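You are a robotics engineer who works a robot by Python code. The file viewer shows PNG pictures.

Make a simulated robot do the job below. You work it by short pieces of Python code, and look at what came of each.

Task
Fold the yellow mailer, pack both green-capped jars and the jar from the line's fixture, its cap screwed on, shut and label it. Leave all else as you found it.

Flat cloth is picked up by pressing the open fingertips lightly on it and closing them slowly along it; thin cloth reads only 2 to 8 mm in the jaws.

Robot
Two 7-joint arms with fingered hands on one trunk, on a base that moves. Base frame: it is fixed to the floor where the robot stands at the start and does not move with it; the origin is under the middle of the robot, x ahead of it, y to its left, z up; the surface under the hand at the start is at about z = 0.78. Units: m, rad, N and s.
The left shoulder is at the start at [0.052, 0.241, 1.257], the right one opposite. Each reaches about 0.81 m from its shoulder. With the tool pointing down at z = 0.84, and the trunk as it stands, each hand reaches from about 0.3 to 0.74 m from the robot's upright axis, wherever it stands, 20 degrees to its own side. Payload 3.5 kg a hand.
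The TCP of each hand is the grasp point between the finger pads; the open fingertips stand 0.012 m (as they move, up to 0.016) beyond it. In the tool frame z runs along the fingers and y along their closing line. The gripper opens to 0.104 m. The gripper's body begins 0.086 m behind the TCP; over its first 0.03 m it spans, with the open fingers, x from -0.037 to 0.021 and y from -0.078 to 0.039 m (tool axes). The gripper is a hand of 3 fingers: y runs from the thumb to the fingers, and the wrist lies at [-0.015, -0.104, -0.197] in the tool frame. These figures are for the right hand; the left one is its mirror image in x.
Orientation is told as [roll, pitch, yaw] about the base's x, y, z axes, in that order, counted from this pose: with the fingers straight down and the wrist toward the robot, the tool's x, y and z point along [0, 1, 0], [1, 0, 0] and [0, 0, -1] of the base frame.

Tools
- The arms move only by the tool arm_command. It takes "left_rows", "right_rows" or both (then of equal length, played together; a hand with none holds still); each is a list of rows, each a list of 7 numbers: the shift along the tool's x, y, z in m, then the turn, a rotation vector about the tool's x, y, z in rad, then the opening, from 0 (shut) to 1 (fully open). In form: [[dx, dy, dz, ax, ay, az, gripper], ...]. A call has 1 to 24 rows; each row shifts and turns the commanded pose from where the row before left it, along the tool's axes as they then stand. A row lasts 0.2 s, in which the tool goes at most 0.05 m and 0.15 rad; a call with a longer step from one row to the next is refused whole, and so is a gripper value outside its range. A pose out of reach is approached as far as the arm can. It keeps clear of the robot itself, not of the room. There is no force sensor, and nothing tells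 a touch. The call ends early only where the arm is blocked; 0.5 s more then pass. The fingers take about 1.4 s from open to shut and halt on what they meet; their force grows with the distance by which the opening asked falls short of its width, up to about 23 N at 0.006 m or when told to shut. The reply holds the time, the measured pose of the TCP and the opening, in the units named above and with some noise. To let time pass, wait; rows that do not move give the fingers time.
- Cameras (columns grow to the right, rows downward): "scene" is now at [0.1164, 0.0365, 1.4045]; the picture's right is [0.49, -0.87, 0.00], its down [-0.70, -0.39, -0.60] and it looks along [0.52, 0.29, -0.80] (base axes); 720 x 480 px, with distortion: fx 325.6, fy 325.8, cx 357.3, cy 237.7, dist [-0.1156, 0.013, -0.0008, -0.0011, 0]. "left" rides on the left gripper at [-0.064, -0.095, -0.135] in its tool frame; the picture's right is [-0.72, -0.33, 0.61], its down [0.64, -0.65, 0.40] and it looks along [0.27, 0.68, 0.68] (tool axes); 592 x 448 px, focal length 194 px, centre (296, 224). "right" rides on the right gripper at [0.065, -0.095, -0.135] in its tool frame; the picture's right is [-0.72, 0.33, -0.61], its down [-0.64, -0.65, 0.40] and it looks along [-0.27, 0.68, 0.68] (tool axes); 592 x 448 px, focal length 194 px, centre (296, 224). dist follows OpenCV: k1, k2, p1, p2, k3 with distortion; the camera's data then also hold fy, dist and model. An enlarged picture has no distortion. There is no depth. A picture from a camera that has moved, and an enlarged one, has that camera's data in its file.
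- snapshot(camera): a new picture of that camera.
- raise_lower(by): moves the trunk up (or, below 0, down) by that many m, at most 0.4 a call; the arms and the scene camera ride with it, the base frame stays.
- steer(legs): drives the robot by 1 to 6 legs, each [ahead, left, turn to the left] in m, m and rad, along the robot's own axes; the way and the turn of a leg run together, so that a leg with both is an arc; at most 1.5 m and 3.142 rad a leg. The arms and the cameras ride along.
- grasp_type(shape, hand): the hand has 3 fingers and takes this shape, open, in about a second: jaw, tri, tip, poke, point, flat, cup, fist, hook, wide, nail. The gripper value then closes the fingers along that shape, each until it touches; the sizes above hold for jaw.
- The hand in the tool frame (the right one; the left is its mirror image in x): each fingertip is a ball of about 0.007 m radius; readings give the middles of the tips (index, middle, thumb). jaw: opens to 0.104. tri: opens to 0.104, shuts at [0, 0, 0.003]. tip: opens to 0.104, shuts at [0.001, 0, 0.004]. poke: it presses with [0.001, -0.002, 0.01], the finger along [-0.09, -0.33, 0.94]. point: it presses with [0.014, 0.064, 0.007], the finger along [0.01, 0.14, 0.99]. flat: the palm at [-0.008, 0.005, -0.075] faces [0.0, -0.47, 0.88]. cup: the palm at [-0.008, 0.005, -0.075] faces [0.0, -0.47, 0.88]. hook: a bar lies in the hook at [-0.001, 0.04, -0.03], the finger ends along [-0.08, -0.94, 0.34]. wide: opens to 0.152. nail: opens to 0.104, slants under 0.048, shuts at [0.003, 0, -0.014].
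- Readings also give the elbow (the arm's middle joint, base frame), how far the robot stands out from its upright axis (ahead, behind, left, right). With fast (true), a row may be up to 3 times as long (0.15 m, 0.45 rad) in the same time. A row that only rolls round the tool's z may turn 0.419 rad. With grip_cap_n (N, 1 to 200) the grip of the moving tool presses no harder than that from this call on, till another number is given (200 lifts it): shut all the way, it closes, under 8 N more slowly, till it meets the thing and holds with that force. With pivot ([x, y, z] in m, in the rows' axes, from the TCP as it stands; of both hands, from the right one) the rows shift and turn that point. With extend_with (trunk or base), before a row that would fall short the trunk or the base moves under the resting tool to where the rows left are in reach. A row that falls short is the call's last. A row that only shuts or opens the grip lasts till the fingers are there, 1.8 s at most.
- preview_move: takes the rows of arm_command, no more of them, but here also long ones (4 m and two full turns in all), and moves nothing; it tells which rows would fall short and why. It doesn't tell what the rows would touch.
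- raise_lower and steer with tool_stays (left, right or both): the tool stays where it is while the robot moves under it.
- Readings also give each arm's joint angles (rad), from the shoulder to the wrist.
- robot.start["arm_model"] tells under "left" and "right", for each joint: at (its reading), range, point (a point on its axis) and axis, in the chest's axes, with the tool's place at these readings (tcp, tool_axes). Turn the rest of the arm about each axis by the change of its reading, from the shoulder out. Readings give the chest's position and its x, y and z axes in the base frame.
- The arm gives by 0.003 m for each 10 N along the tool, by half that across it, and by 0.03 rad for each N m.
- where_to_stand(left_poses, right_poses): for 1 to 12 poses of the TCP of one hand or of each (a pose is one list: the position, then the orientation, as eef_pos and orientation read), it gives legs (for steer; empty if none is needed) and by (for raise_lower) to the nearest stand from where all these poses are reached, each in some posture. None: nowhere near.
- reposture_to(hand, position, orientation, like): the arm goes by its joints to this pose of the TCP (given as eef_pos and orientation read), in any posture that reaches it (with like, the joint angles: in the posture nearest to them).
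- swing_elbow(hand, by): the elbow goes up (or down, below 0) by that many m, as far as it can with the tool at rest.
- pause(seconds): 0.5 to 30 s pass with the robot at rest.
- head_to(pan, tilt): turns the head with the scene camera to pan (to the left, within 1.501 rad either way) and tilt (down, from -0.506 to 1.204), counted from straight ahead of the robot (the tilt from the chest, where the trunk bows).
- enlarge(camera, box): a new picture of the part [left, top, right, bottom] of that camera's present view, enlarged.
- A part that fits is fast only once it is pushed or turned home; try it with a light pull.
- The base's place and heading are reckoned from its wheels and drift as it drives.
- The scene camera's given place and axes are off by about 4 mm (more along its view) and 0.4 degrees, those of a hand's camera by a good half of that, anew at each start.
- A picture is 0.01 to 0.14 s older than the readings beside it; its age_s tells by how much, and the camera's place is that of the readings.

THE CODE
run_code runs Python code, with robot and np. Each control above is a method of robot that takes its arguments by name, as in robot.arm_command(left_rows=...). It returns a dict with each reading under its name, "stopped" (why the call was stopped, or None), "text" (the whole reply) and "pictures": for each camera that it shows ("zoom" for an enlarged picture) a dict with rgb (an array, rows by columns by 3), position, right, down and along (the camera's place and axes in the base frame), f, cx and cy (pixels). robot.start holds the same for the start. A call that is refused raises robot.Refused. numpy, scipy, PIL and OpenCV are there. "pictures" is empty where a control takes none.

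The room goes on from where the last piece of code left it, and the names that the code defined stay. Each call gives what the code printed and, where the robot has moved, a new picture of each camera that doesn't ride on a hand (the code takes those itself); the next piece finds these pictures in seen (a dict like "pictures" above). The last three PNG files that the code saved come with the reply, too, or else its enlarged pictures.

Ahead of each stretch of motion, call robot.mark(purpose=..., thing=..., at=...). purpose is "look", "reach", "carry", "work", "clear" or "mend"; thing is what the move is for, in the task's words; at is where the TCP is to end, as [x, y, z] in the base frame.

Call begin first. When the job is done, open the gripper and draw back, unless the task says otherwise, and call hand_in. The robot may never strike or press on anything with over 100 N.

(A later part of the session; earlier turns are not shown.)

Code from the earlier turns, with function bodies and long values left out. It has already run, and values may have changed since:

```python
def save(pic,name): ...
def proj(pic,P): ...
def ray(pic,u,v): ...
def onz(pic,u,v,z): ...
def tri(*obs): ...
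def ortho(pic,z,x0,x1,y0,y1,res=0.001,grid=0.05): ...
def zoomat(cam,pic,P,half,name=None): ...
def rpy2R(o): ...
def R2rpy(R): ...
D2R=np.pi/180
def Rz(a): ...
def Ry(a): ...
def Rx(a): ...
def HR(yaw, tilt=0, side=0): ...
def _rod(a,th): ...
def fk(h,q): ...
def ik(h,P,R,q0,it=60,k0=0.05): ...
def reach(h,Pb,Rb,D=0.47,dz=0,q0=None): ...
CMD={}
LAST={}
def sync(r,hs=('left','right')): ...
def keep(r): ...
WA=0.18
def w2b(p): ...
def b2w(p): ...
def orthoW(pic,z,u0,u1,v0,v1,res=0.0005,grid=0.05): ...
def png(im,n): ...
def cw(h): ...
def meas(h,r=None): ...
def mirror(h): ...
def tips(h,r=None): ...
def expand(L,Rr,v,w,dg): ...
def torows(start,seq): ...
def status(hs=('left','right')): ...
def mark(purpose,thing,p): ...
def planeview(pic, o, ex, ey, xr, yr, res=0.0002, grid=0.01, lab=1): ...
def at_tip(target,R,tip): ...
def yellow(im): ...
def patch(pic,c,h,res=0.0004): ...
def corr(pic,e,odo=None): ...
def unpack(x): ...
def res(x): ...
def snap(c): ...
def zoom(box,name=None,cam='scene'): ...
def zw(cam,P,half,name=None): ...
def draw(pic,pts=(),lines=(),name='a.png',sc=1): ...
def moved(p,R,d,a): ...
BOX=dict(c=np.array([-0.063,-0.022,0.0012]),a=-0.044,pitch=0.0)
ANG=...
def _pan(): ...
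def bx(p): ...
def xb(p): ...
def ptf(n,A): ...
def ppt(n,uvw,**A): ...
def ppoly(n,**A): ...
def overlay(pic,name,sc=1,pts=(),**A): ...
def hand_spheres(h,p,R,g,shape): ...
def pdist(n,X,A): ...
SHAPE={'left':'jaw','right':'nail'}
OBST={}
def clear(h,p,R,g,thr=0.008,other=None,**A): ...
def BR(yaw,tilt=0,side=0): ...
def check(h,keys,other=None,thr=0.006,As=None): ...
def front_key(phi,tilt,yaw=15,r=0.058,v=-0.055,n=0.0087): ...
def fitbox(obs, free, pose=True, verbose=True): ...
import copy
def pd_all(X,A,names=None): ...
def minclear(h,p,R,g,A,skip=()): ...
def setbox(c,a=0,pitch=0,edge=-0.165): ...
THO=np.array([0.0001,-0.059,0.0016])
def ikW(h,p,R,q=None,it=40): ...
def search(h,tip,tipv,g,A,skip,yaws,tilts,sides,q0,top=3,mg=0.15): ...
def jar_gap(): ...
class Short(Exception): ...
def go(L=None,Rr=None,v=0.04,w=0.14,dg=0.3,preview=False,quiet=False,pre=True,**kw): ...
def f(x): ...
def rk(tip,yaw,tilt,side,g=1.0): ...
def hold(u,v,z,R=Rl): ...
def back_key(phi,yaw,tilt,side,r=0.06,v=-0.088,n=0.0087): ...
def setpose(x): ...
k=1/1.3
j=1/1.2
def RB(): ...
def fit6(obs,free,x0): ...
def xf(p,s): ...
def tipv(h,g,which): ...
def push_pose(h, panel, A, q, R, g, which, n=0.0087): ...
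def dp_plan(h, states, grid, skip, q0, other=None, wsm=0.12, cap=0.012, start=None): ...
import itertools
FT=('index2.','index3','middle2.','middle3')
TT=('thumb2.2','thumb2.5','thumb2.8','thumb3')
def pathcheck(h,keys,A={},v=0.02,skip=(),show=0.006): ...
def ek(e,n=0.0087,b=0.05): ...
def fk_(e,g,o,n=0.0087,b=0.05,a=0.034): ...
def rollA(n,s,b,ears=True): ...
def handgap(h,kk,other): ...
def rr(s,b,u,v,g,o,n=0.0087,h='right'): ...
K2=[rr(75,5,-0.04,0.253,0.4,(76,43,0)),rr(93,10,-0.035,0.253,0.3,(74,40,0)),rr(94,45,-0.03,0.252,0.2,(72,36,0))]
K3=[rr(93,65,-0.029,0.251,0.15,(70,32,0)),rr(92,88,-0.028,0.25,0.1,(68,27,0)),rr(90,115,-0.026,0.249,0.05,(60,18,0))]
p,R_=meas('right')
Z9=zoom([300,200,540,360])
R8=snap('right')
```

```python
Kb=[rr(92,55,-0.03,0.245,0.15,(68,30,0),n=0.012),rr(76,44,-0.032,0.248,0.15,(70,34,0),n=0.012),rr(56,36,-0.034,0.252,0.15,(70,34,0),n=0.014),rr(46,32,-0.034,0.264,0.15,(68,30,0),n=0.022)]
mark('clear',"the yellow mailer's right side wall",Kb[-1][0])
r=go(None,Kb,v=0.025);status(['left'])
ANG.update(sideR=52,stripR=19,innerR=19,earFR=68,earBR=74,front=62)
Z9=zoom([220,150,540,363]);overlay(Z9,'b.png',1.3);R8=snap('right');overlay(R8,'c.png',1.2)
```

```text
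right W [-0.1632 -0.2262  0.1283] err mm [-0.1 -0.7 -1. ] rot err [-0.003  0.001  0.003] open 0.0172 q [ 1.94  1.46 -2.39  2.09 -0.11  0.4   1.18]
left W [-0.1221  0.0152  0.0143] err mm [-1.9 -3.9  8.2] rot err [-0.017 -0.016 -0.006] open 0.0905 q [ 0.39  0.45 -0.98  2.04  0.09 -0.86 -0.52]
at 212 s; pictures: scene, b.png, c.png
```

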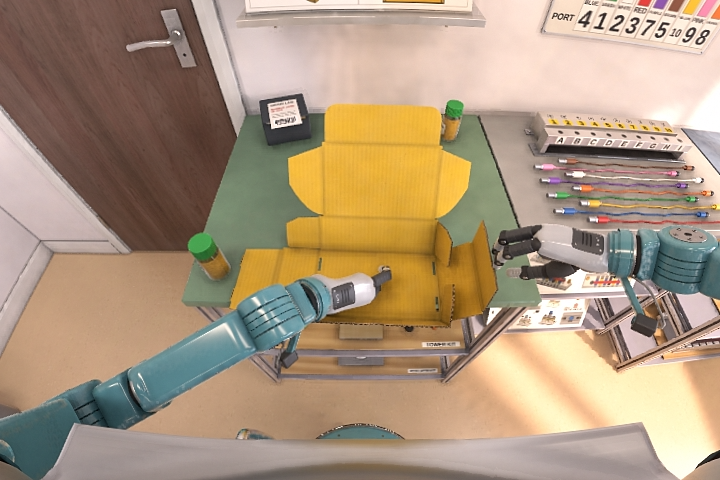

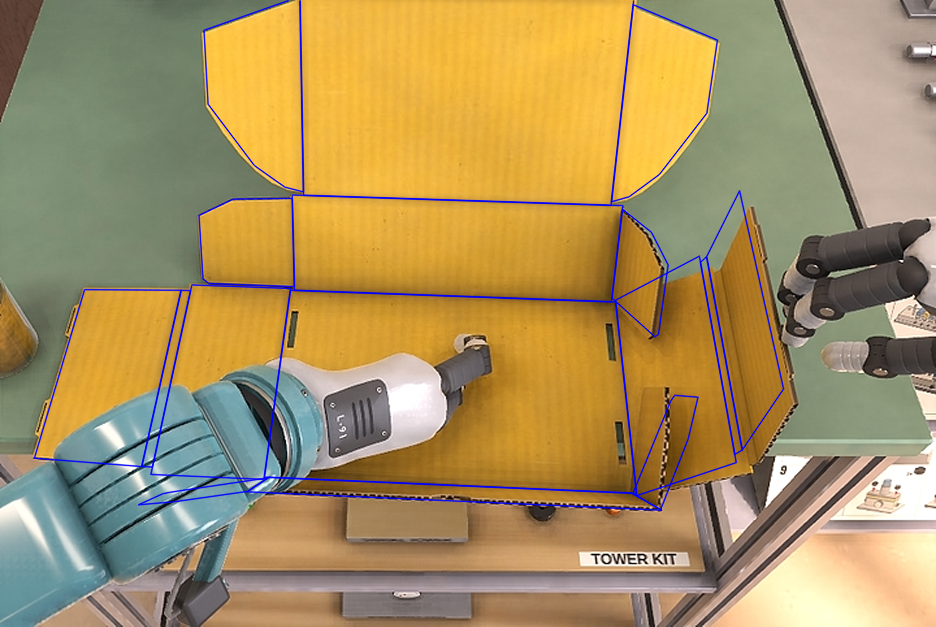

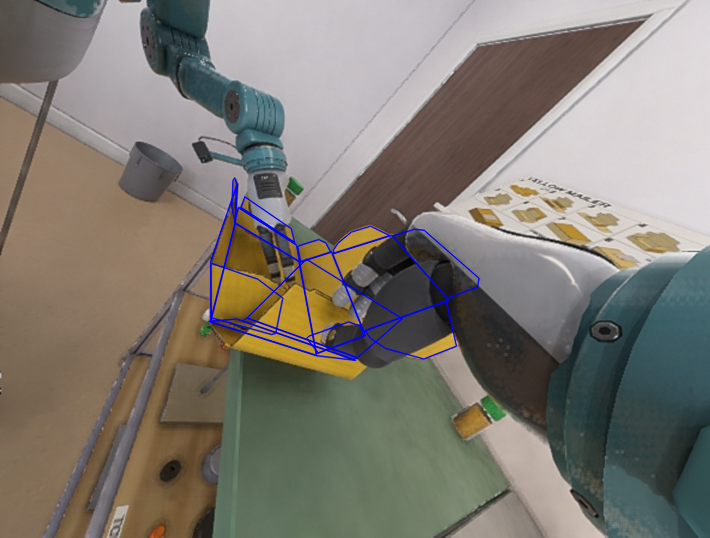

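```python
ANG.update(sideR=45,stripR=18.5,innerR=18.5,earFR=82,earBR=76,front=63,back=58,earFL=-10)
_minclear=minclear
def minclear(h,p,R,g,A,skip=()):
    best=_minclear(h,p,R,g,A,skip);S,N=hand_spheres(h,np.array(p),R,g,SHAPE[h])
    for n,(a,b,rr_) in OBST.items():
        a=np.array(a);b=np.array(b);s=np.clip((S[:,:3]-a)@(b-a)/((b-a)@(b-a)),0,1);d=np.linalg.norm(S[:,:3]-a-s[:,None]*(b-a),axis=1)-S[:,3]-rr_-0.012;i=d.argmin()
        if d[i]<best[0]:best=(d[i],n+':'+N[i])
    return best
BOX0=copy.deepcopy(BOX);BOX['c'][:2]=[-0.125,-0.07];BOX['a']=1*D2R
midR=(np.array([0.0,0.058,0.0035])+THO)/2
Rh=BR(62,2,0);Rhold=(at_tip(bx([0.012,-0.03,0])*[1,1,0]+[0,0,0.004],Rh,midR),Rh,1.0)
print(clear('right',*Rhold),ikW('right',*Rhold[:2]))
qL=np.array([0.9,0.9,-1.5,1.6,0.5,0.3,-1.8])
eps=[0,25,50,75,100,126]
for which,g in(('thumb',1.0),('fingers',0.8)):
    grid=list(itertools.product((12,0,-12,-24),(-15,0,15),(-45,-56,-66,-76)))
    st_=[(dict(earBL=e),(lambda R,e=e:push_pose('left','earBL',dict(earBL=e),(0.0715+0.038,0.115+0.05),R,g,which))) for e in eps]
    KB=dp_plan('left',st_,grid,[(('earBL',),TT if which=='thumb' else FT)],qL,other=Rhold,wsm=0.2,cap=0.008)
BOX.update(copy.deepcopy(BOX0))
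```

```text
['base:thumb3.0 -8', 'table:thumb3.0 -5'] (array([ 1.7975,  0.5725, -2.4263,  1.8687,  0.4125, -0.1945,  1.1379]), np.float64(1.7634881079472176e-16), np.float64(0.1393500283742064))
{'earBL': 0} (0, -15, -45) (-10, 'table:middle3.0') [ 1.2  0.6 -1.5  1.2 -1.2  0.5 -2.8] OK []
{'earBL': 25} (0, -15, -45) (1, 'table:middle3.0') [ 1.3  0.6 -1.7  1.3 -1.2  0.4 -2.7] OK []
{'earBL': 50} (0, -15, -45) (9, 'earBL:thumb2.0') [ 1.4  0.7 -1.8  1.4 -1.3  0.3 -2.6] OK []
{'earBL': 75} (12, 0, -56) (15, 'earBL:thumb2.0') [ 1.6  0.6 -2.3  1.8 -0.6 -0.6 -2.9] OK []
{'earBL': 100} (12, 0, -66) (13, 'jarL:palm2.5') [ 1.3  0.7 -2.   1.7 -0.8 -0.6 -2.8] OK []
{'earBL': 126} (12, 0, -76) (13, 'dustL:index0.5') [ 0.8  0.7 -1.4  1.6 -1.2 -0.3 -2.7] OK []
{'earBL': 0} (0, -15, -45) (-1, 'earBL:index1.8') [ 1.7  0.7 -2.3  1.7 -1.2 -0.1 -2.4] OK ['jarL:palm2.0 17']
{'earBL': 25} (-12, -15, -45) (6, 'earBL:index1.8') [ 1.2  0.9 -1.6  1.7 -1.3  0.5 -2.8] OK []
{'earBL': 50} (-12, -15, -45) (10, 'earBL:index1.8') [ 1.3  0.9 -1.7  1.8 -1.3  0.4 -2.7] OK []
{'earBL': 75} (-12, -15, -45) (12, 'earBL:index1.8') [ 1.4  0.9 -1.8  1.8 -1.4  0.3 -2.5] OK []
{'earBL': 100} (-12, -15, -45) (11, 'earBL:index1.8') [ 1.6  0.8 -2.1  1.9 -1.5  0.2 -2.3] OK []
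{'earBL': 126} (-12, -15, -45) (8, 'earBL:index1.8') [ 1.8  0.6 -2.4  1.8 -1.3 -0.1 -2.3] OK []
at 212 s; pictures: none, as the robot has not moved
```

```python
BOX['c'][:2]=[-0.125,-0.075];BOX['a']=1*D2R
Rh=BR(55,2,0);Rhold=(at_tip(bx([0.012,-0.03,0])*[1,1,0]+[0,0,0.004],Rh,midR),Rh,1.0)
print(clear('right',*Rhold),ikW('right',*Rhold[:2]))
def lk(panel,e,g,o,which,n=0.0087,b=0.05,a=0.036):
    return push_pose('left',panel,{panel:e},((1 if 'B' in panel else -1)*(0.0715+a),0.115+b),BR(*o),g,which,n)
for e in(0,25,50,75,100,126):
    kk=lk('earBL',e,0.85,(-10,-15,-50),'fingers',a=0.04);q,er,m=ikW('left',kk[0],kk[1],qL);print('B',e,minclear('left',*kk,dict(earBL=e),skip=[(('earBL',),FT)]),round(handgap('left',kk,Rhold),3),np.round(q,1),round(m,2))
SWL=[(-8,0.55,(-20,10,-58)),(15,0.5,(-24,14,-56)),(40,0.42,(-30,18,-54)),(65,0.36,(-38,22,-48)),(90,0.32,(-43,24,-44)),(110,0.3,(-44,24,-42)),(130,0.3,(-44,24,-42))]
for e,g,o in SWL:
    kk=lk('earFL',e,g,o,'thumb');q,er,m=ikW('left',kk[0],kk[1],qL);print('F',e,minclear('left',*kk,dict(earBL=70,earFL=e),skip=[(('earFL',),TT)]),round(handgap('left',kk,Rhold),3),np.round(q,1),round(m,2))
for fb in((63,58),(75,73),(89,89)):
    A=dict(front=fb[0],back=fb[1],earFL=72,earBL=72)
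    print(fb,[np.round(xb(ppt(n,[s*a_,b_,0],**A)),3).tolist() for n,s in(('earFL',-1),('earBL',1)) for a_,b_ in((.142,.115),(.140,.157),(.127,.182))])
BOX.update(copy.deepcopy(BOX0))
```

```text
['base:thumb3.0 -8', 'back:middle3.0 7', 'table:thumb3.0 -5'] (array([ 1.6936,  0.6703, -2.2785,  1.9176,  0.5145, -0.3531,  1.0185]), np.float64(1.4634168816023464e-16), np.float64(0.2871045045987821))
B 0 (np.float64(-0.007545687314187952), 'jarL:palm2.0') 0.137 [ 0.9  0.8 -1.2  1.5 -1.3  0.6 -2.9] 0.08
B 25 (np.float64(-0.0021103552427814316), 'jarL:palm2.0') 0.132 [ 1.   0.9 -1.3  1.6 -1.3  0.6 -2.9] 0.14
B 50 (np.float64(0.010705688577387903), 'jarL:palm2.0') 0.12 [ 1.1  0.9 -1.4  1.8 -1.3  0.5 -2.8] 0.24
B 75 (np.float64(0.013295457132571707), 'earBL:index1.8') 0.103 [ 1.2  0.9 -1.6  1.8 -1.4  0.4 -2.6] 0.39
B 100 (np.float64(0.0128150568213161), 'earBL:index1.8') 0.08 [ 1.4  0.9 -1.8  1.9 -1.5  0.3 -2.4] 0.59
B 126 (np.float64(0.00963015321906167), 'earBL:index1.8') 0.056 [ 1.7  0.7 -2.2  1.8 -1.5  0.  -2.2] 0.36
F -8 (np.float64(-0.006204371793824301), 'earFL:thumb2.0') 0.128 [ 0.8  1.  -1.7  2.  -1.4 -0.2 -2.9] 0.07
F 15 (np.float64(0.001759546321398013), 'earFL:thumb2.0') 0.124 [ 0.9  1.  -1.7  2.  -1.4 -0.2 -2.9] 0.06
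F 40 (np.float64(0.010272228480238043), 'earFL:thumb2.0') 0.114 [ 0.6  1.  -1.2  2.  -2.   0.  -2.5] 0.51
F 65 (np.float64(0.01441662666621862), 'earBL:middle2.0') 0.097 [ 0.4  0.9 -0.9  2.   1.4 -0.3  0.2] 0.54
F 90 (np.float64(0.015289391386542768), 'earBL:middle1.0') 0.078 [ 0.4  0.8 -0.8  2.   1.3 -0.4  0.2] 0.55
F 110 (np.float64(0.019134315580340143), 'earFL:thumb2.0') 0.065 [ 0.3  0.6 -0.7  2.   1.2 -0.5  0.2] 0.54
F 130 (np.float64(0.016478812338123254), 'earFL:thumb2.0') 0.054 [ 0.3  0.5 -0.7  2.   1.1 -0.6  0.2] 0.54
(63, 58) [[-0.104, 0.115, 0.063], [-0.067, 0.128, 0.079], [-0.04, 0.136, 0.078], [0.109, 0.115, 0.06], [0.074, 0.128, 0.079], [0.047, 0.136, 0.081]]
(75, 73) [[-0.09, 0.115, 0.068], [-0.051, 0.128, 0.077], [-0.024, 0.136, 0.07], [0.092, 0.115, 0.067], [0.053, 0.128, 0.077], [0.027, 0.136, 0.072]]
(89, 89) [[-0.073, 0.115, 0.07], [-0.033, 0.128, 0.069], [-0.009, 0.136, 0.057], [0.073, 0.115, 0.07], [0.033, 0.128, 0.069], [0.009, 0.136, 0.057]]
at 212 s; pictures: none, as the robot has not moved
```

```python
c0=BOX['c']*[1,1,0];c1=np.array([-0.125,-0.076,0]);da=3.8*D2R
pl,Rl0,_=cw('left');pr,Rr0,_=cw('right')
mark('work',"the yellow mailer",xf(pl,1))
r=go([(pl+[0,0,0.002],),(xf(pl,1)+[0,0,0.002],Rz(da)@Rl0,1.0)],[(pr+[0.005,-0.012,0.04],BR(66,26,0),0.4),([-0.125,-0.215,0.19],BR(60,14,0),0.9)],v=[0.03,0.012])
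BOX['c'][:2]=[-0.125,-0.075];BOX['a']=1*D2R
Z9=zoom([220,150,540,363]);overlay(Z9,'b.png',1.3)
pl,Rl0,_=cw('left')
preB=lk('earBL',0,0.85,(-8,-15,-42),'fingers',a=0.044,n=0.022)
Lk=[(pl+[0,0.002,0.04],Rl0,1.0),(bx([-0.01,0.13,0.12]),BR(-55,5,15),0.9),(bx([0.02,0.20,0.13]),BR(-25,-8,-22),0.85)]
Rk=[None,([-0.115,-0.15,0.15],BR(57,6,0),1.0),(Rhold[0]+[0,0,0.04],Rhold[1],1.0)]
pathcheck('left',Lk);pathcheck('right',Rk[1:]);go(Lk,Rk,preview=True);
```

```text
left W [-0.1244 -0.0246  0.0139] err mm [-0.8  0.9  5.8] rot err [-0.014 -0.012 -0.001] open 0.09 q [ 0.37  0.28 -1.    1.98 -0.07 -0.96 -0.47]
right W [-0.125  -0.2168  0.1875] err mm [-0.  -1.8 -2.5] rot err [-0.005 -0.001  0.005] open 0.0932 q [ 2.17  1.35 -2.25  2.2  -1.32  0.46  2.75]
min clearance 7 base:index3.0
min clearance 21 earFR:thumb3.0
14 rows; right hand would fall short: row 5, 6, 7, 8, 9, 10, 11, 12, 14 (row 5: joint 3, 7 at its end (1 is at the shoulder); short by 0.009 m and 0.017 rad; another posture of the arm reaches the last pose; with extend_with the robot looks for a place from which the rows are in reach)
left fingertips at the last pose, as now bent (base frame): [[0.431, 0.37, 0.902], [0.444, 0.383, 0.896], [0.333, 0.407, 0.917]]
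right fingertips at the last pose, as now bent (base frame): [[0.441, 0.216, 0.822], [0.457, 0.209, 0.822], [0.403, 0.114, 0.82]]
at 217 s; pictures: scene, b.png
```

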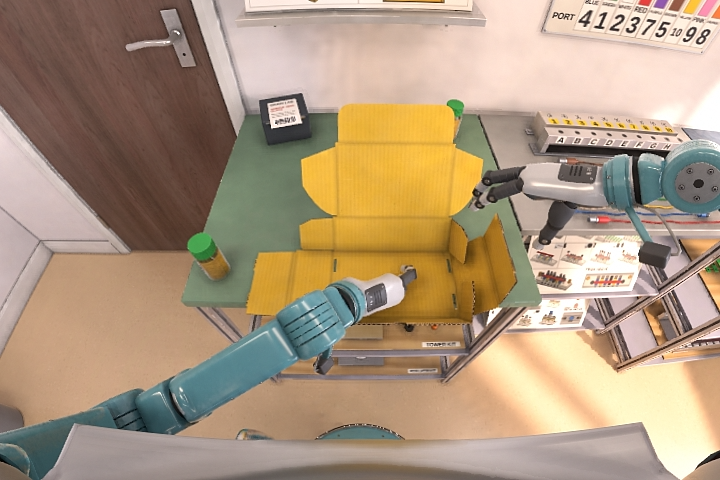

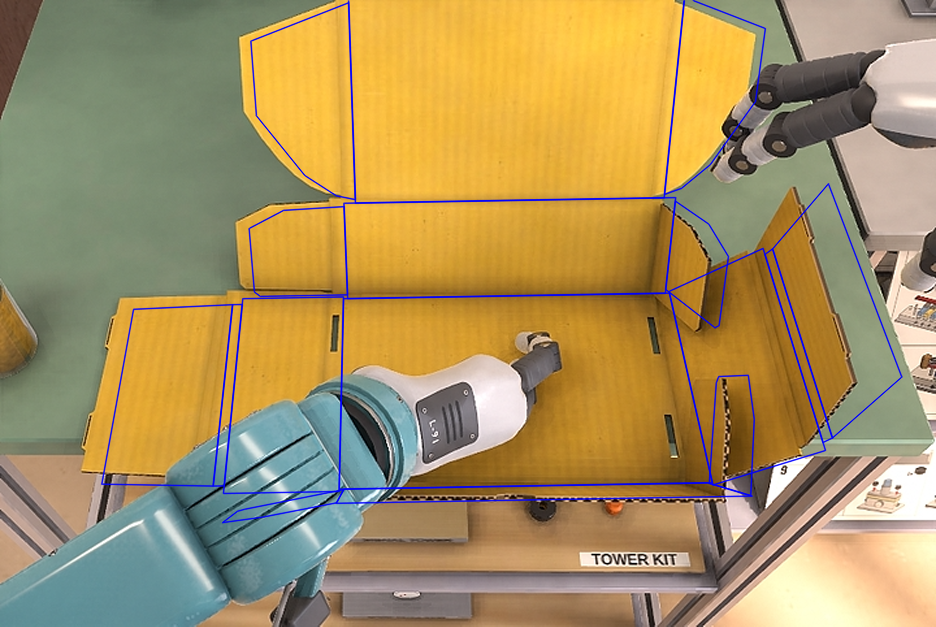

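```python
fitbox([(Z9,334*k,333*k,'base',(.0375,.1118)),(Z9,654*k,335*k,'base',(.0375,-.1118)),(Z9,671*k,437*k,'base',(-.0375,-.1118)),(Z9,121*k,298*k,'innerL',(.0655,.269)),(Z9,80*k,471*k,'innerL',(-.0655,.269))],[])
Rh=BR(50,2,0);Rhold=(at_tip(bx([0.008,-0.03,0])*[1,1,0]+[0,0,0.0035],Rh,midR),Rh,1.0)
def fkW(h,q):
    C=np.array(LAST['chest axes']).T;cp=np.array(LAST['chest position']);P,T,ax,pt=fk(h,q);return b2w(C@P+cp),Rz(-WA)@C@T,b2w(pt@C.T+cp)
def ik_pref(h,p,R,q0):
    C=np.array(LAST['chest axes']).T;cp=np.array(LAST['chest position'])
    return ik(h,C.T@(w2b(p)-cp),C.T@Rz(WA)@R,q0,it=30,k0=0.0)[:3]
def jpath(h,q1,g,A={},other=None):
    q0=np.array(LAST[h+'_joint angles'])
    for s in np.linspace(0,1,7):
        p,R,pt=fkW(h,q0+s*(q1-q0));d,n=minclear(h,p,R,g,A);print('  ',np.round(p,3),round(d*1000),n,'elbow',np.round(pt[3],2),'' if other is None else round(handgap(h,(p,R,g),other)*1000))
def repost(h,p,R,like):
    r=keep(robot.reposture_to(hand=h,position=[float(x) for x in w2b(p)],orientation=[float(x) for x in R2rpy(Rz(WA)@R)],like=[float(x) for x in like]))
    CMD[h][0]=w2b(p);CMD[h][1]=Rz(WA)@R;status([h]);return r
ph=np.array([-0.125,-0.15,0.155]);Rph=BR(50,6,0)
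q1,e,m=ik_pref('right',ph,Rph,np.array([1.3,0.9,-1.7,2.2,0.3,-0.5,1.2]));print(q1,e,m);jpath('right',q1,1.0,other=cw('left'))
```

```text
c [-0.1236 -0.0619  0.0012] a -0.7 deg {} res mm [0.7 1.1 0.8 0.4 1. ]
[ 1.9664  1.066  -2.0984  2.2873  1.0247 -0.584   0.6265] 8.346837934884265e-17 0.2260055347148513
   [-0.124 -0.216  0.187] 37 innerR:thumb3.0 elbow [-0.39 -0.53  0.42] 151
   [-0.122 -0.166  0.22 ] 62 innerR:thumb3.0 elbow [-0.38 -0.52  0.43] 161
   [-0.105 -0.138  0.247] 96 innerR:thumb3.0 elbow [-0.37 -0.52  0.43] 158
   [-0.084 -0.129  0.253] 108 innerR:thumb3.0 elbow [-0.35 -0.51  0.43] 159
   [-0.072 -0.132  0.234] 96 innerR:thumb3.0 elbow [-0.34 -0.51  0.43] 153
   [-0.083 -0.141  0.196] 69 innerR:thumb3.0 elbow [-0.33 -0.5   0.43] 138
   [-0.125 -0.15   0.155] 44 innerR:thumb3.0 elbow [-0.32 -0.49  0.43] 97
at 217 s; pictures: none, as the robot has not moved
```

```python
def postures(h,p,R,n=60,seed=0):
    rng=np.random.default_rng(seed);out=[]
    for i in range(n):
        q0=np.array([rng.uniform(-0.2,1.8),rng.uniform(0.2,1.4),rng.uniform(-2.2,-0.4),rng.uniform(0.8,2.2),rng.uniform(-2,2),rng.uniform(-1.2,1.2),rng.uniform(-2.5,2.5)])
        q,e,m=ik_pref(h,p,R,q0)
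        if e<1e-4 and m>0.1: out.append((round(fkW(h,q)[2][3][2],2),round(m,2),np.round(q,2)))
    out.sort(key=lambda x:x[0]);res=[]
    for o in out:
        if all(np.abs(o[2]-x[2]).max()>0.35 for x in res):res.append(o)
    return res
for o in postures('right',ph,Rph):print(o)
print()
for o in postures('right',*Rhold[:2]):print(o)
```

```text
(np.float64(0.2), np.float64(0.23), array([ 0.58,  0.73, -0.42,  2.29,  1.  , -1.4 ,  0.05]))
(np.float64(0.28), np.float64(0.23), array([ 0.86,  0.99, -0.81,  2.29,  1.07, -1.1 ,  0.23]))
(np.float64(0.28), np.float64(0.1), array([ 0.88,  1.  , -0.84,  2.29, -2.07,  1.09, -2.9 ]))
(np.float64(0.34), np.float64(0.23), array([ 1.26,  1.11, -1.29,  2.29,  1.09, -0.89,  0.37]))
(np.float64(0.37), np.float64(0.23), array([ 1.53,  1.12, -1.6 ,  2.29, -2.06,  0.77, -2.69]))
(np.float64(0.39), np.float64(0.23), array([ 1.71,  1.11, -1.8 ,  2.29,  1.07, -0.7 ,  0.51]))
(np.float64(0.46), np.float64(0.23), array([ 2.15,  1.  , -2.31,  2.29,  0.96, -0.48,  0.76]))

(np.float64(0.1), np.float64(0.19), array([ 0.23,  0.1 , -0.25,  1.97, -2.67,  1.43,  2.64]))
(np.float64(0.13), np.float64(0.54), array([ 0.37,  0.42, -0.56,  1.97,  0.62, -1.23, -0.17]))
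(np.float64(0.19), np.float64(0.54), array([ 0.64,  0.67, -0.95,  1.97,  0.69, -1.01,  0.15]))
(np.float64(0.21), np.float64(0.11), array([ 0.75,  0.72, -1.09,  1.97, -2.44,  0.94, -2.9 ]))
(np.float64(0.24), np.float64(0.54), array([ 0.96,  0.78, -1.36,  1.97,  0.69, -0.83,  0.42]))
(np.float64(0.29), np.float64(0.37), array([ 1.23,  0.78, -1.69,  1.97, -2.49,  0.7 , -2.49]))
(np.float64(0.3), np.float64(0.54), array([ 1.27,  0.78, -1.74,  1.97,  0.64, -0.68,  0.69]))
(np.float64(0.37), np.float64(0.35), array([ 1.64,  0.66, -2.22,  1.97,  0.41, -0.51,  1.2 ]))
(np.float64(0.4), np.float64(0.14), array([ 1.79,  0.54, -2.43,  1.97,  0.19, -0.46,  1.57]))
at 217 s; pictures: none, as the robot has not moved
```

```python
q1,e,m=ik_pref('right',ph,Rph,np.array([1.15,1.08,-1.15,2.29,1.08,-0.95,0.33]));print(q1);jpath('right',q1,1.0,other=cw('left'))
mark('reach',"the yellow mailer's base",Rhold[0])
r=repost('right',ph,Rph,q1)
pl,Rl0,_=cw('left')
Lk=[(pl+[0,0.002,0.04],Rl0,1.0),(bx([-0.01,0.13,0.12]),BR(-55,5,15),0.9),(bx([0.015,0.19,0.125]),BR(-25,-8,-20),0.85)]
Rk=[None,(Rhold[0]+[0,-0.025,0.10],BR(50,4,0),1.0),(Rhold[0]+[0,0,0.03],Rhold[1],1.0)]
pathcheck('left',Lk);pathcheck('right',Rk[1:]);go(Lk,Rk,preview=True);
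```

```text
[ 1.1416  1.0884 -1.1512  2.2871  1.0849 -0.943   0.3356]
   [-0.124 -0.216  0.187] 37 innerR:thumb3.0 elbow [-0.39 -0.53  0.42] 151
   [-0.108 -0.155  0.236] 79 innerR:thumb3.0 elbow [-0.38 -0.52  0.42] 167
   [-0.078 -0.127  0.276] 124 innerR:thumb3.0 elbow [-0.36 -0.52  0.41] 175
   [-0.046 -0.128  0.284] 127 tuck:middle3.0 elbow [-0.35 -0.51  0.39] 189
   [-0.034 -0.14   0.254] 91 tuck:middle3.0 elbow [-0.34 -0.51  0.37] 180
   [-0.059 -0.15   0.201] 68 innerR:thumb3.0 elbow [-0.34 -0.5   0.35] 150
   [-0.125 -0.15   0.155] 44 innerR:thumb3.0 elbow [-0.34 -0.49  0.32] 97
right W [-0.1253 -0.1502  0.1546] err mm [-0.3 -0.2 -0.4] rot err [-0.002  0.002 -0.001] open 0.0933 q [ 1.12  1.08 -1.13  2.28  1.08 -0.96  0.33]
min clearance 7 base:index3.0
min clearance 22 base:thumb3.0
13 rows; every row is in reach
at 223 s; pictures: scene
```

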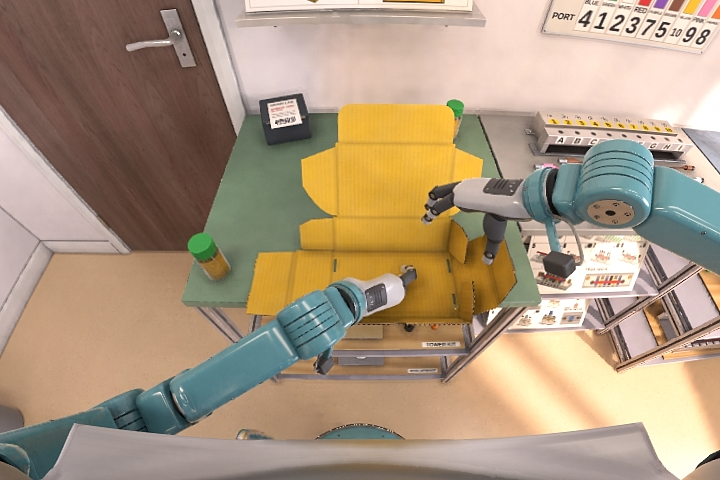

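```python
r=go(Lk,Rk,v=0.035)
r=go(None,[(Rhold[0]+[0,0,0.012],),Rhold],v=[0.012,0.005]);print(xb(tips('right')))
Z9=zoom([220,150,540,363]);overlay(Z9,'b.png',1.3)
OB=[(-4,-15,-38),(-6,-15,-40),(-8,-15,-42),(-10,-15,-45),(-10,-15,-46),(-10,-15,-46)]
KB=[lk('earBL',e,0.85,o,'fingers',a=0.04,n=n_) for e,o,n_ in zip((2,25,50,75,100,128),OB,(.012,.0095,.0087,.0087,.0087,.0087))]
for e,kk in zip((2,25,50,75,100,128),KB):print(e,minclear('left',*kk,dict(earBL=e),skip=[(('earBL',),FT)]),round(handgap('left',kk,cw('right')),3))
preB=lk('earBL',0,0.85,OB[0],'fingers',a=0.048,n=0.028)
TB=[(preB[0]-preB[1][:,2]*0.045+[0,0.02,0.01],preB[1],0.85),(preB[0]+[0,0.03,0.008],preB[1],0.85),preB]
pathcheck('left',TB);go(TB+KB,None,preview=True);
```

```text
left W [-0.1078  0.1274  0.1271] err mm [-1.6 -0.5  0.9] rot err [-0.005 -0.005 -0.001] open 0.0863 q [ 0.55  0.3  -0.23  2.04  0.81 -1.77  0.25]
right W [-0.116  -0.0929  0.0364] err mm [-0.3 -1.2  0.3] rot err [ 0.005 -0.003 -0.004] open 0.0993 q [ 0.94  0.79 -1.26  2.03  0.74 -0.91  0.39]
right W [-0.1133 -0.0911  0.0124] err mm [2.3 0.7 6.3] rot err [ 0.003 -0.008 -0.001] open 0.0996 q [ 0.9   0.76 -1.28  1.97  0.7  -0.86  0.37]
[[ 0.0424  0.02    0.0111]
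 [ 0.0569  0.0087  0.0102]
 [-0.0283 -0.0755  0.0078]]
2 (np.float64(0.0017417779266854158), 'earBL:index1.8') 0.139
25 (np.float64(0.004750858796928296), 'earBL:index1.8') 0.134
50 (np.float64(0.008869985660491728), 'earBL:index1.8') 0.122
75 (np.float64(0.011914642209775107), 'earBL:index1.8') 0.105
100 (np.float64(0.011988632512010964), 'earBL:index1.8') 0.083
128 (np.float64(0.00896201911168635), 'earBL:index1.8') 0.057
min clearance 12 table:middle3.0
13 rows; every row is in reach
at 230 s; pictures: scene, b.png
```

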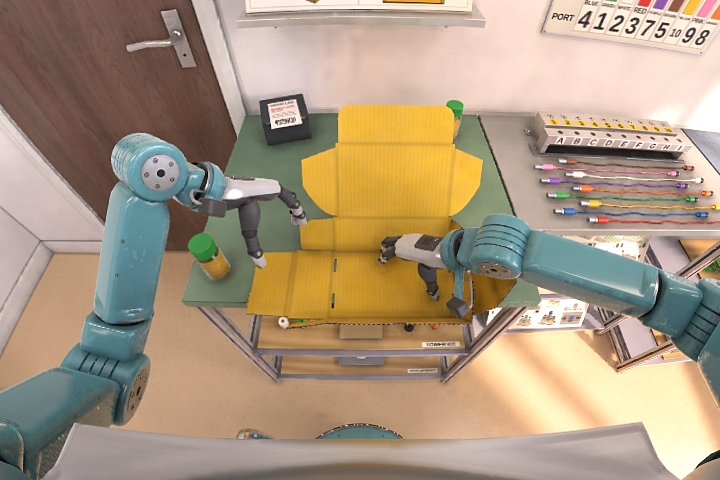

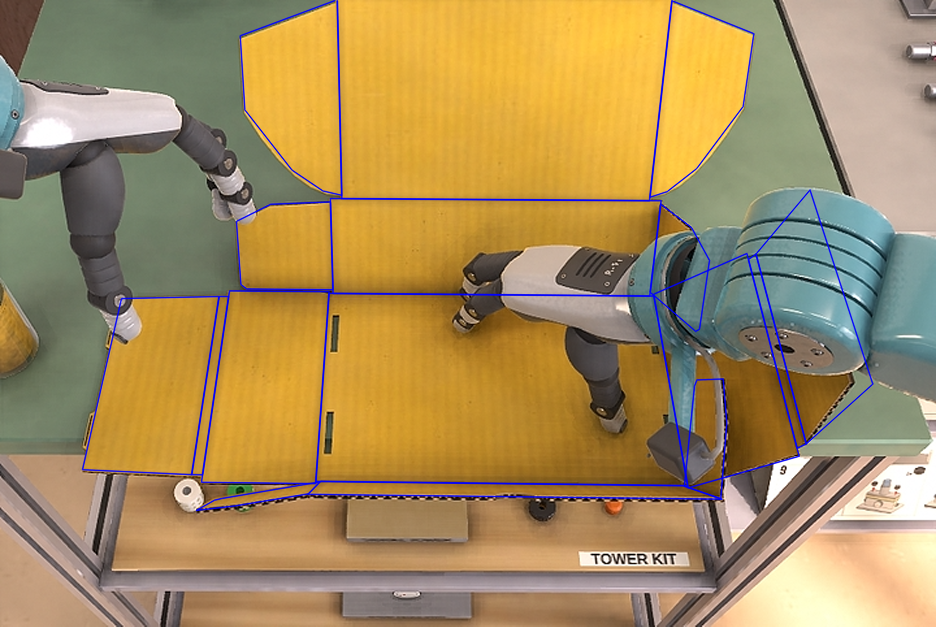

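```python
mark('reach',"the yellow mailer's left back ear",preB[0])
r=go(TB,None,v=[0.035,0.025,0.02])
Z9=zoom([170,150,430,323]);overlay(Z9,'a.png',1.0)
mark('work',"the yellow mailer's left back ear",KB[-1][0])
r=go(KB,None,v=0.022)
bk=[lk('earBL',100,0.85,OB[4],'fingers',a=0.04,n=0.011),lk('earBL',74,0.85,OB[3],'fingers',a=0.04,n=0.014),lk('earBL',66,0.85,OB[3],'fingers',a=0.04,n=0.03)]
mark('clear',"the yellow mailer's left back ear",bk[-1][0])
r=go(bk,None,v=0.025);status(['right'])
ANG['earBL']=70
Z9=zoom([220,150,540,363]);overlay(Z9,'b.png',1.3)
```

```text
left W [-0.047   0.1145  0.0407] err mm [-1.3  0.4  0.3] rot err [-0.002 -0.003 -0.005] open 0.0863 q [ 0.5   0.22 -0.15  1.6   0.85 -1.42  0.27]
left W [-0.1142  0.0492  0.0723] err mm [ 0.  -0.  -0.8] rot err [-0.002 -0.005 -0.   ] open 0.0872 q [ 0.37  0.2  -0.24  1.84  0.95 -1.42  0.39]
left W [-0.1012  0.1261  0.0656] err mm [-0.7  0.8  0.3] rot err [-0.005 -0.004 -0.001] open 0.0872 q [ 0.39  0.33 -0.12  1.76  1.1  -1.46  0.26]
right W [-0.1135 -0.0907  0.0127] err mm [2.2 1.1 6.6] rot err [-0.001 -0.    -0.   ] open 0.0926 q [ 0.91  0.76 -1.28  1.98  0.7  -0.87  0.37]
at 239 s; pictures: scene, a.png, b.png
```

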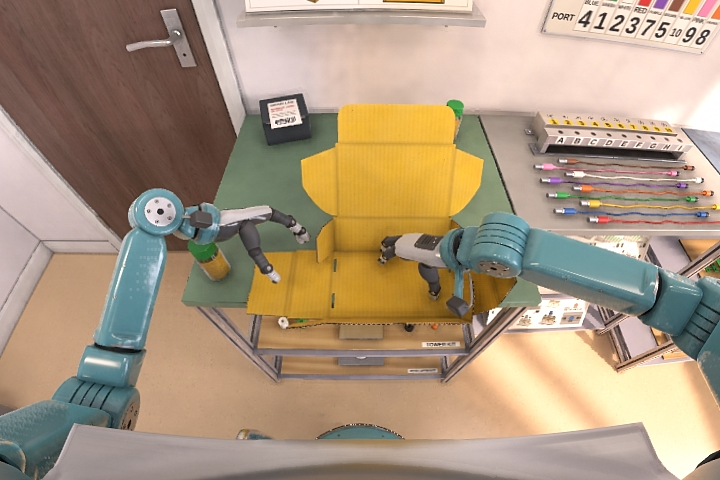

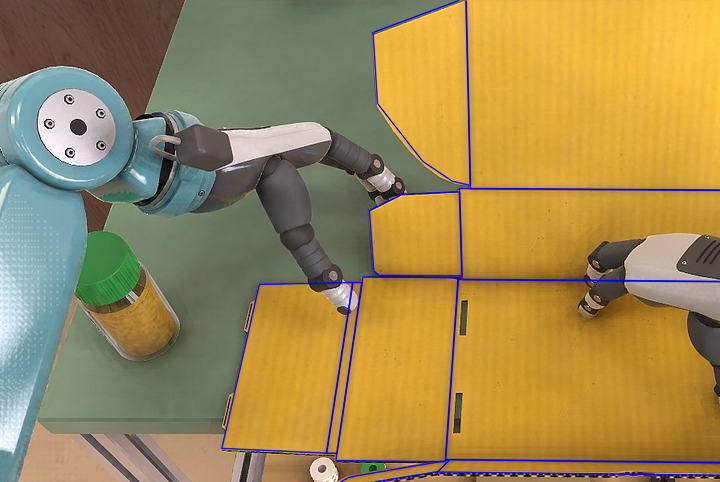

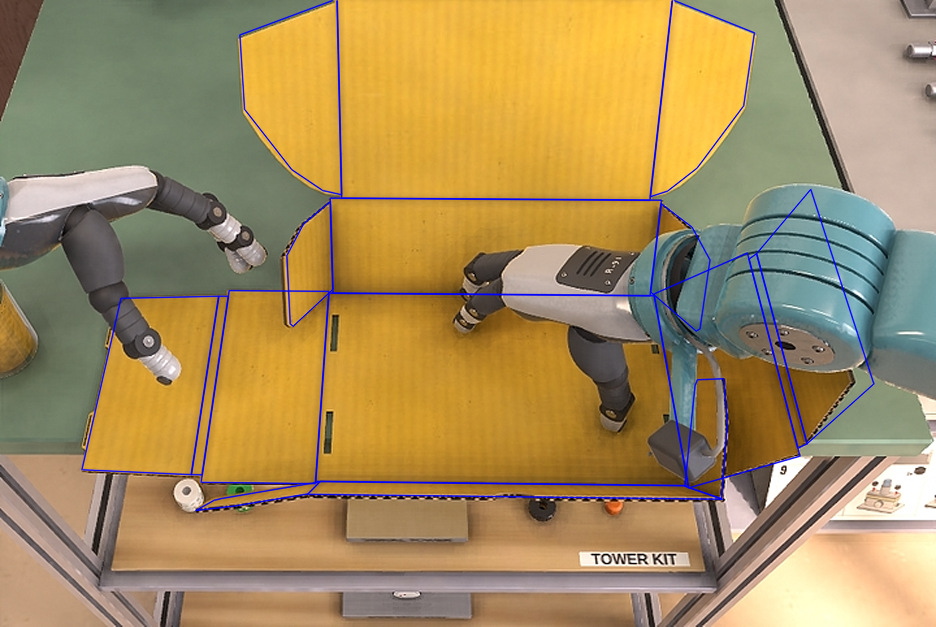

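```python
SWL=[(-7,0.55,(-22,8,-54)),(15,0.5,(-25,12,-53)),(40,0.42,(-30,17,-52)),(65,0.36,(-36,21,-48)),(90,0.32,(-41,24,-44)),(112,0.3,(-42,24,-42)),(132,0.3,(-42,24,-42))]
KF=[lk('earFL',e,g,o,'thumb',n=(0.012 if e<0 else 0.0087),a=0.036) for e,g,o in SWL]
for s,kk in zip(SWL,KF):print(s[0],minclear('left',*kk,dict(earFL=s[0]),skip=[(('earFL',),TT)]),round(handgap('left',kk,cw('right')),3))
pre=lk('earFL',-10,0.55,SWL[0][2],'thumb',n=0.029,a=0.04)
TF=[(bx([-0.04,0.215,0.075]),BR(-18,0,-48),0.65),(pre[0]-pre[1][:,2]*0.045+[0,0.005,0],pre[1],0.55),pre]
pathcheck('left',TF);go(TF+KF,None,preview=True);
```

```text
-7 (np.float64(-0.0055149474616019815), 'earFL:thumb2.0') 0.127
15 (np.float64(0.0003147440203410991), 'earFL:thumb2.0') 0.123
40 (np.float64(0.00963358740655851), 'earFL:thumb2.0') 0.115
65 (np.float64(0.014135723939438391), 'earBL:middle2.0') 0.1
90 (np.float64(0.015080869445455785), 'earBL:middle1.0') 0.081
112 (np.float64(0.018610653671708575), 'earFL:thumb2.0') 0.066
132 (np.float64(0.01555412498299334), 'earFL:thumb2.0') 0.055
  step 7 [-0.204  0.117  0.042] 5 earFL:thumb3.0
  step 9 [-0.21   0.09   0.024] 3 earFL:thumb1.5
min clearance 3 earFL:thumb1.5
13 rows; every row is in reach
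at 242 s; pictures: scene
```

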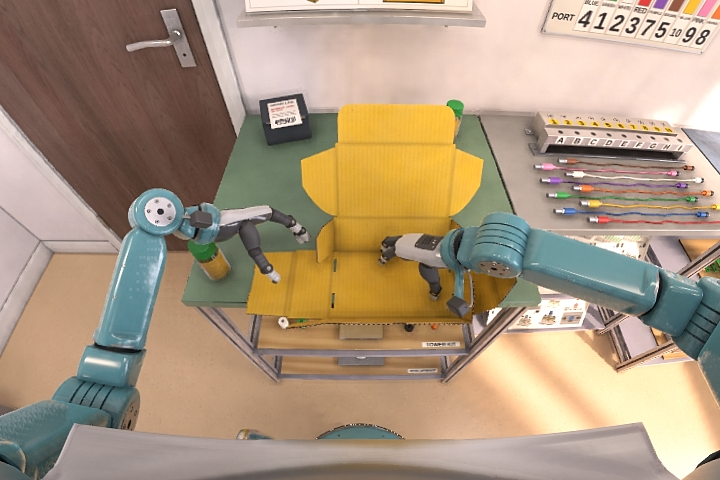

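```python
mark('reach',"the yellow mailer's left front ear",pre[0])
r=go(TF,None,v=[0.035,0.035,0.022])
mark('work',"the yellow mailer's left front ear",KF[-1][0])
r=go(KF,None,v=0.022)
bk=[lk('earFL',102,0.3,(-42,24,-43),'thumb',n=0.011),lk('earFL',74,0.33,(-38,20,-46),'thumb',n=0.013,a=0.04),lk('earFL',62,0.45,(-30,12,-52),'thumb',n=0.03,a=0.052)]
ANG['earFL']=66
for kk in bk[1:]:print(minclear('left',*kk,{}))
mark('clear',"the yellow mailer's left front ear",bk[-1][0])
r=go(bk,None,v=0.025);status(['right'])
Z9=zoom([240,190,440,345]);overlay(Z9,'b.png',1.3);L8=snap('left');overlay(L8,'c.png',1.2);R8=snap('right');overlay(R8,'a.png',1.2)
```

```text
left W [-0.2098  0.0902  0.0224] err mm [-0.3 -0.1 -1.7] rot err [-0.001 -0.006 -0.006] open 0.0563 q [-0.18  0.23 -0.02  2.02  1.23 -1.08 -0.09]
left W [-0.1539  0.0196  0.062 ] err mm [-1.9  1.1  0.9] rot err [-0.001 -0.007 -0.004] open 0.0334 q [ 0.07  0.2  -0.25  1.97  1.09 -1.   -0.15]
(np.float64(-0.003644432873879086), 'earFL:thumb3.0')
(np.float64(0.014211304790836307), 'earFL:middle3.0')
left W [-0.161   0.0956  0.0665] err mm [-0.2  1.2  0.2] rot err [-0.002 -0.006 -0.001] open 0.0454 q [ 0.04  0.35 -0.08  1.97  1.29 -1.12 -0.  ]
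right W [-0.1135 -0.0909  0.0127] err mm [2.2 0.8 6.6] rot err [-0.005 -0.001 -0.001] open 0.0924 q [ 0.91  0.76 -1.28  1.97  0.71 -0.88  0.37]
at 253 s; pictures: scene, b.png, c.png, a.png
```

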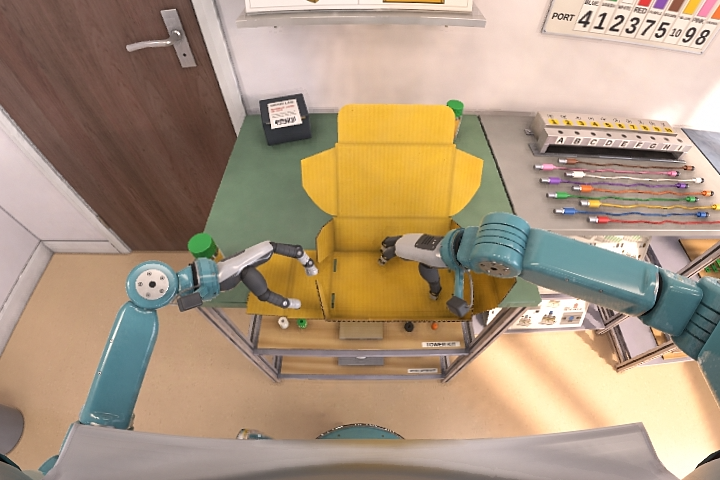

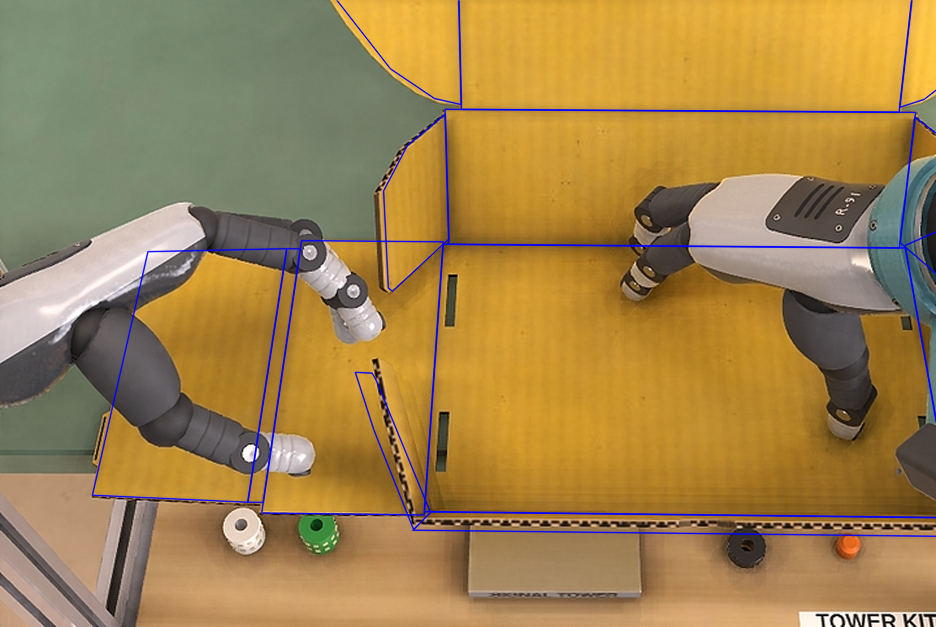

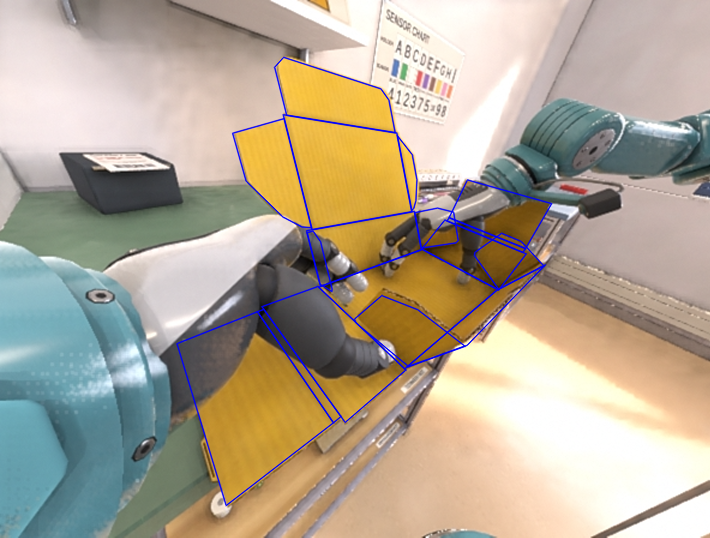

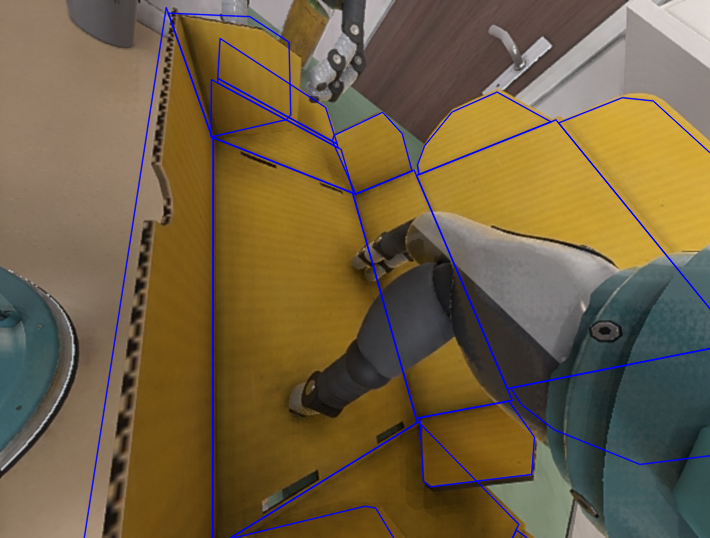

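```python
fitbox([(Z9,376*k,360*k,'earFL',(-.127,.182)),(Z9,378*k,195*k,'earBL',(.127,.182)),(Z9,383*k,290*k,'earBL',(.078,.182)),(L8,385*j,290*j,'earFL',(-.127,.182)),(R8,288*j,41*j,'earFL',(-.127,.182)),(R8,173*j,13*j,'front',(-.144,.115)),(R8,382*j,113*j,'earBL',(.127,.182)),(R8,415*j,171*j,'back',(.1445,.115)),(R8,148*j,222*j,'front',(-.144,-.011))],['front','back','earFL','earBL'],pose=False)
def ear_ball(n,s,a,b,A,od):
    # centre of a finger lying on the chamfer of ear n; od = overdrive downward
    e=np.array([-0.013,0.025]);e/=np.linalg.norm(e);nrm=np.array([e[1],-e[0]])
    q=np.array([0.140,0.157])+e*b+nrm*0.008
    return ppt(n,[s*q[0],q[1],0],**A)-[0,0,od]
def egrip(ff,fb,od,side=-74,bf=0.006,bb=0.017):
    A=dict(front=ff,back=fb);T=ear_ball('earFL',-1,0,bf,A,od);M=ear_ball('earBL',1,0,bb,A,od)
    def pts(g):
        y=0.0065+0.0515*g;return np.array([0,-y-0.005*(1-g),-0.009]),np.array([0.011,y+0.0075*(1-g),-0.007])
    gs=np.linspace(0,1,201);g=gs[np.argmin([abs(np.linalg.norm(pts(g)[1]-pts(g)[0])-np.linalg.norm(M-T)) for g in gs])]
    t,m=pts(g);R=BR(0,0,side);d=R@(m-t);ax=np.cross(d,M-T);R=_rod(ax/np.linalg.norm(ax),np.arctan2(np.linalg.norm(ax),d@(M-T)))@R
    return ((T+M)/2-R@(t+m)/2,R,float(g))
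f0,b0=ANG['front'],ANG['back']
EG=[egrip(f0+s*(90-f0),b0+s*(90-b0),0.004) for s in(0,0.25,0.5,0.75,1.0)]
for s,kk in zip((0,0.25,0.5,0.75,1.0),EG):
    A=dict(front=f0+s*(90-f0),back=b0+s*(90-b0));print(np.round(xb(kk[0]),3),round(kk[2],2),np.round(R2rpy(Rz(-BOX['a'])@kk[1])/D2R),clear('left',*kk,other=cw('right'),**A),ikW('left',kk[0],kk[1])[1:],clear('right',*meas('right'),0.95,thr=0.004,**A))
```

```text
c [-0.1236 -0.0619  0.0012] a -0.7 deg {'front': np.float64(64.0), 'back': np.float64(58.7), 'earFL': np.float64(72.7), 'earBL': np.float64(68.0)} res mm [1.7 1.2 0.7 0.7 6.6 1.8 1.5 1.8 2.2]
[-0.     0.125  0.086] 1.0 [-74.  -6.   3.] ['earFL:thumb2.5 -5', 'earBL:middle2.5 -8'] (np.float64(4.455080783255094e-17), np.float64(0.5726903171008035)) ['base:thumb3.0 -2', 'table:thumb3.0 1']
[-0.002  0.125  0.084] 0.78 [-74.  -6.   4.] ['earFL:thumb2.5 -5', 'earBL:middle2.5 -8'] (np.float64(1.613942825205181e-16), np.float64(0.5728614427979297)) ['base:thumb3.0 -2', 'table:thumb3.0 1']
[-0.003  0.125  0.08 ] 0.55 [-73.  -7.   5.] ['earFL:thumb2.5 -5', 'earBL:middle2.5 -7'] (np.float64(7.065447696537286e-17), np.float64(0.5657944929843419)) ['base:thumb3.0 -2', 'table:thumb3.0 1']
[-0.003  0.125  0.075] 0.34 [-73.  -8.   6.] ['earFL:thumb2.5 -6', 'earBL:middle2.5 -7'] (np.float64(1.0241647275022157e-16), np.float64(0.5558997679094542)) ['base:thumb3.0 -2', 'table:thumb3.0 1']
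[-0.004  0.125  0.069] 0.13 [-72.  -9.   9.] ['earFL:thumb2.5 -6', 'earBL:middle2.5 -7'] (np.float64(1.0767329384827663e-16), np.float64(0.5429818968334928)) ['base:thumb3.0 -2', 'table:thumb3.0 1']
at 253 s; pictures: none, as the robot has not moved
```

```python
ANG['front']=f0=66
hv=egrip(f0,b0,-0.008)
TE=[(hv[0]+[-0.015,0.035,0.012],BR(-12,4,-66),0.85),(hv[0]+[0,0.0,0.004],hv[1],hv[2])]
pathcheck('left',TE)
mark('reach',"the yellow mailer's left ears",hv[0])
r=go(TE,None,v=0.022)
print(xb(tips('left')),LAST['left_fingertips'])
Z9=zoom([240,190,440,345]);save(Z9,'b.png');zw('right',bx([0,0.13,0.08]),110,'a.png');zw('left',bx([0,0.13,0.07]),120,'c.png');
```

```text
min clearance 8 earBL:middle2.8
left W [-0.1211  0.0639  0.1024] err mm [-0.3  1.1 -0.6] rot err [-0.002 -0.005  0.004] open 0.0979 q [-0.06  0.17 -0.09  1.99  1.28 -0.77  0.2 ]
[[ 0.0566  0.1236  0.112 ]
 [ 0.0593  0.1283  0.0956]
 [-0.0559  0.1199  0.0938]] [[-0.0061, 0.0563, 0.0041], [0.0111, 0.0575, 0.0044], [0.0005, -0.0575, 0.0028]]
at 260 s; pictures: scene, b.png, a.png, c.png
```

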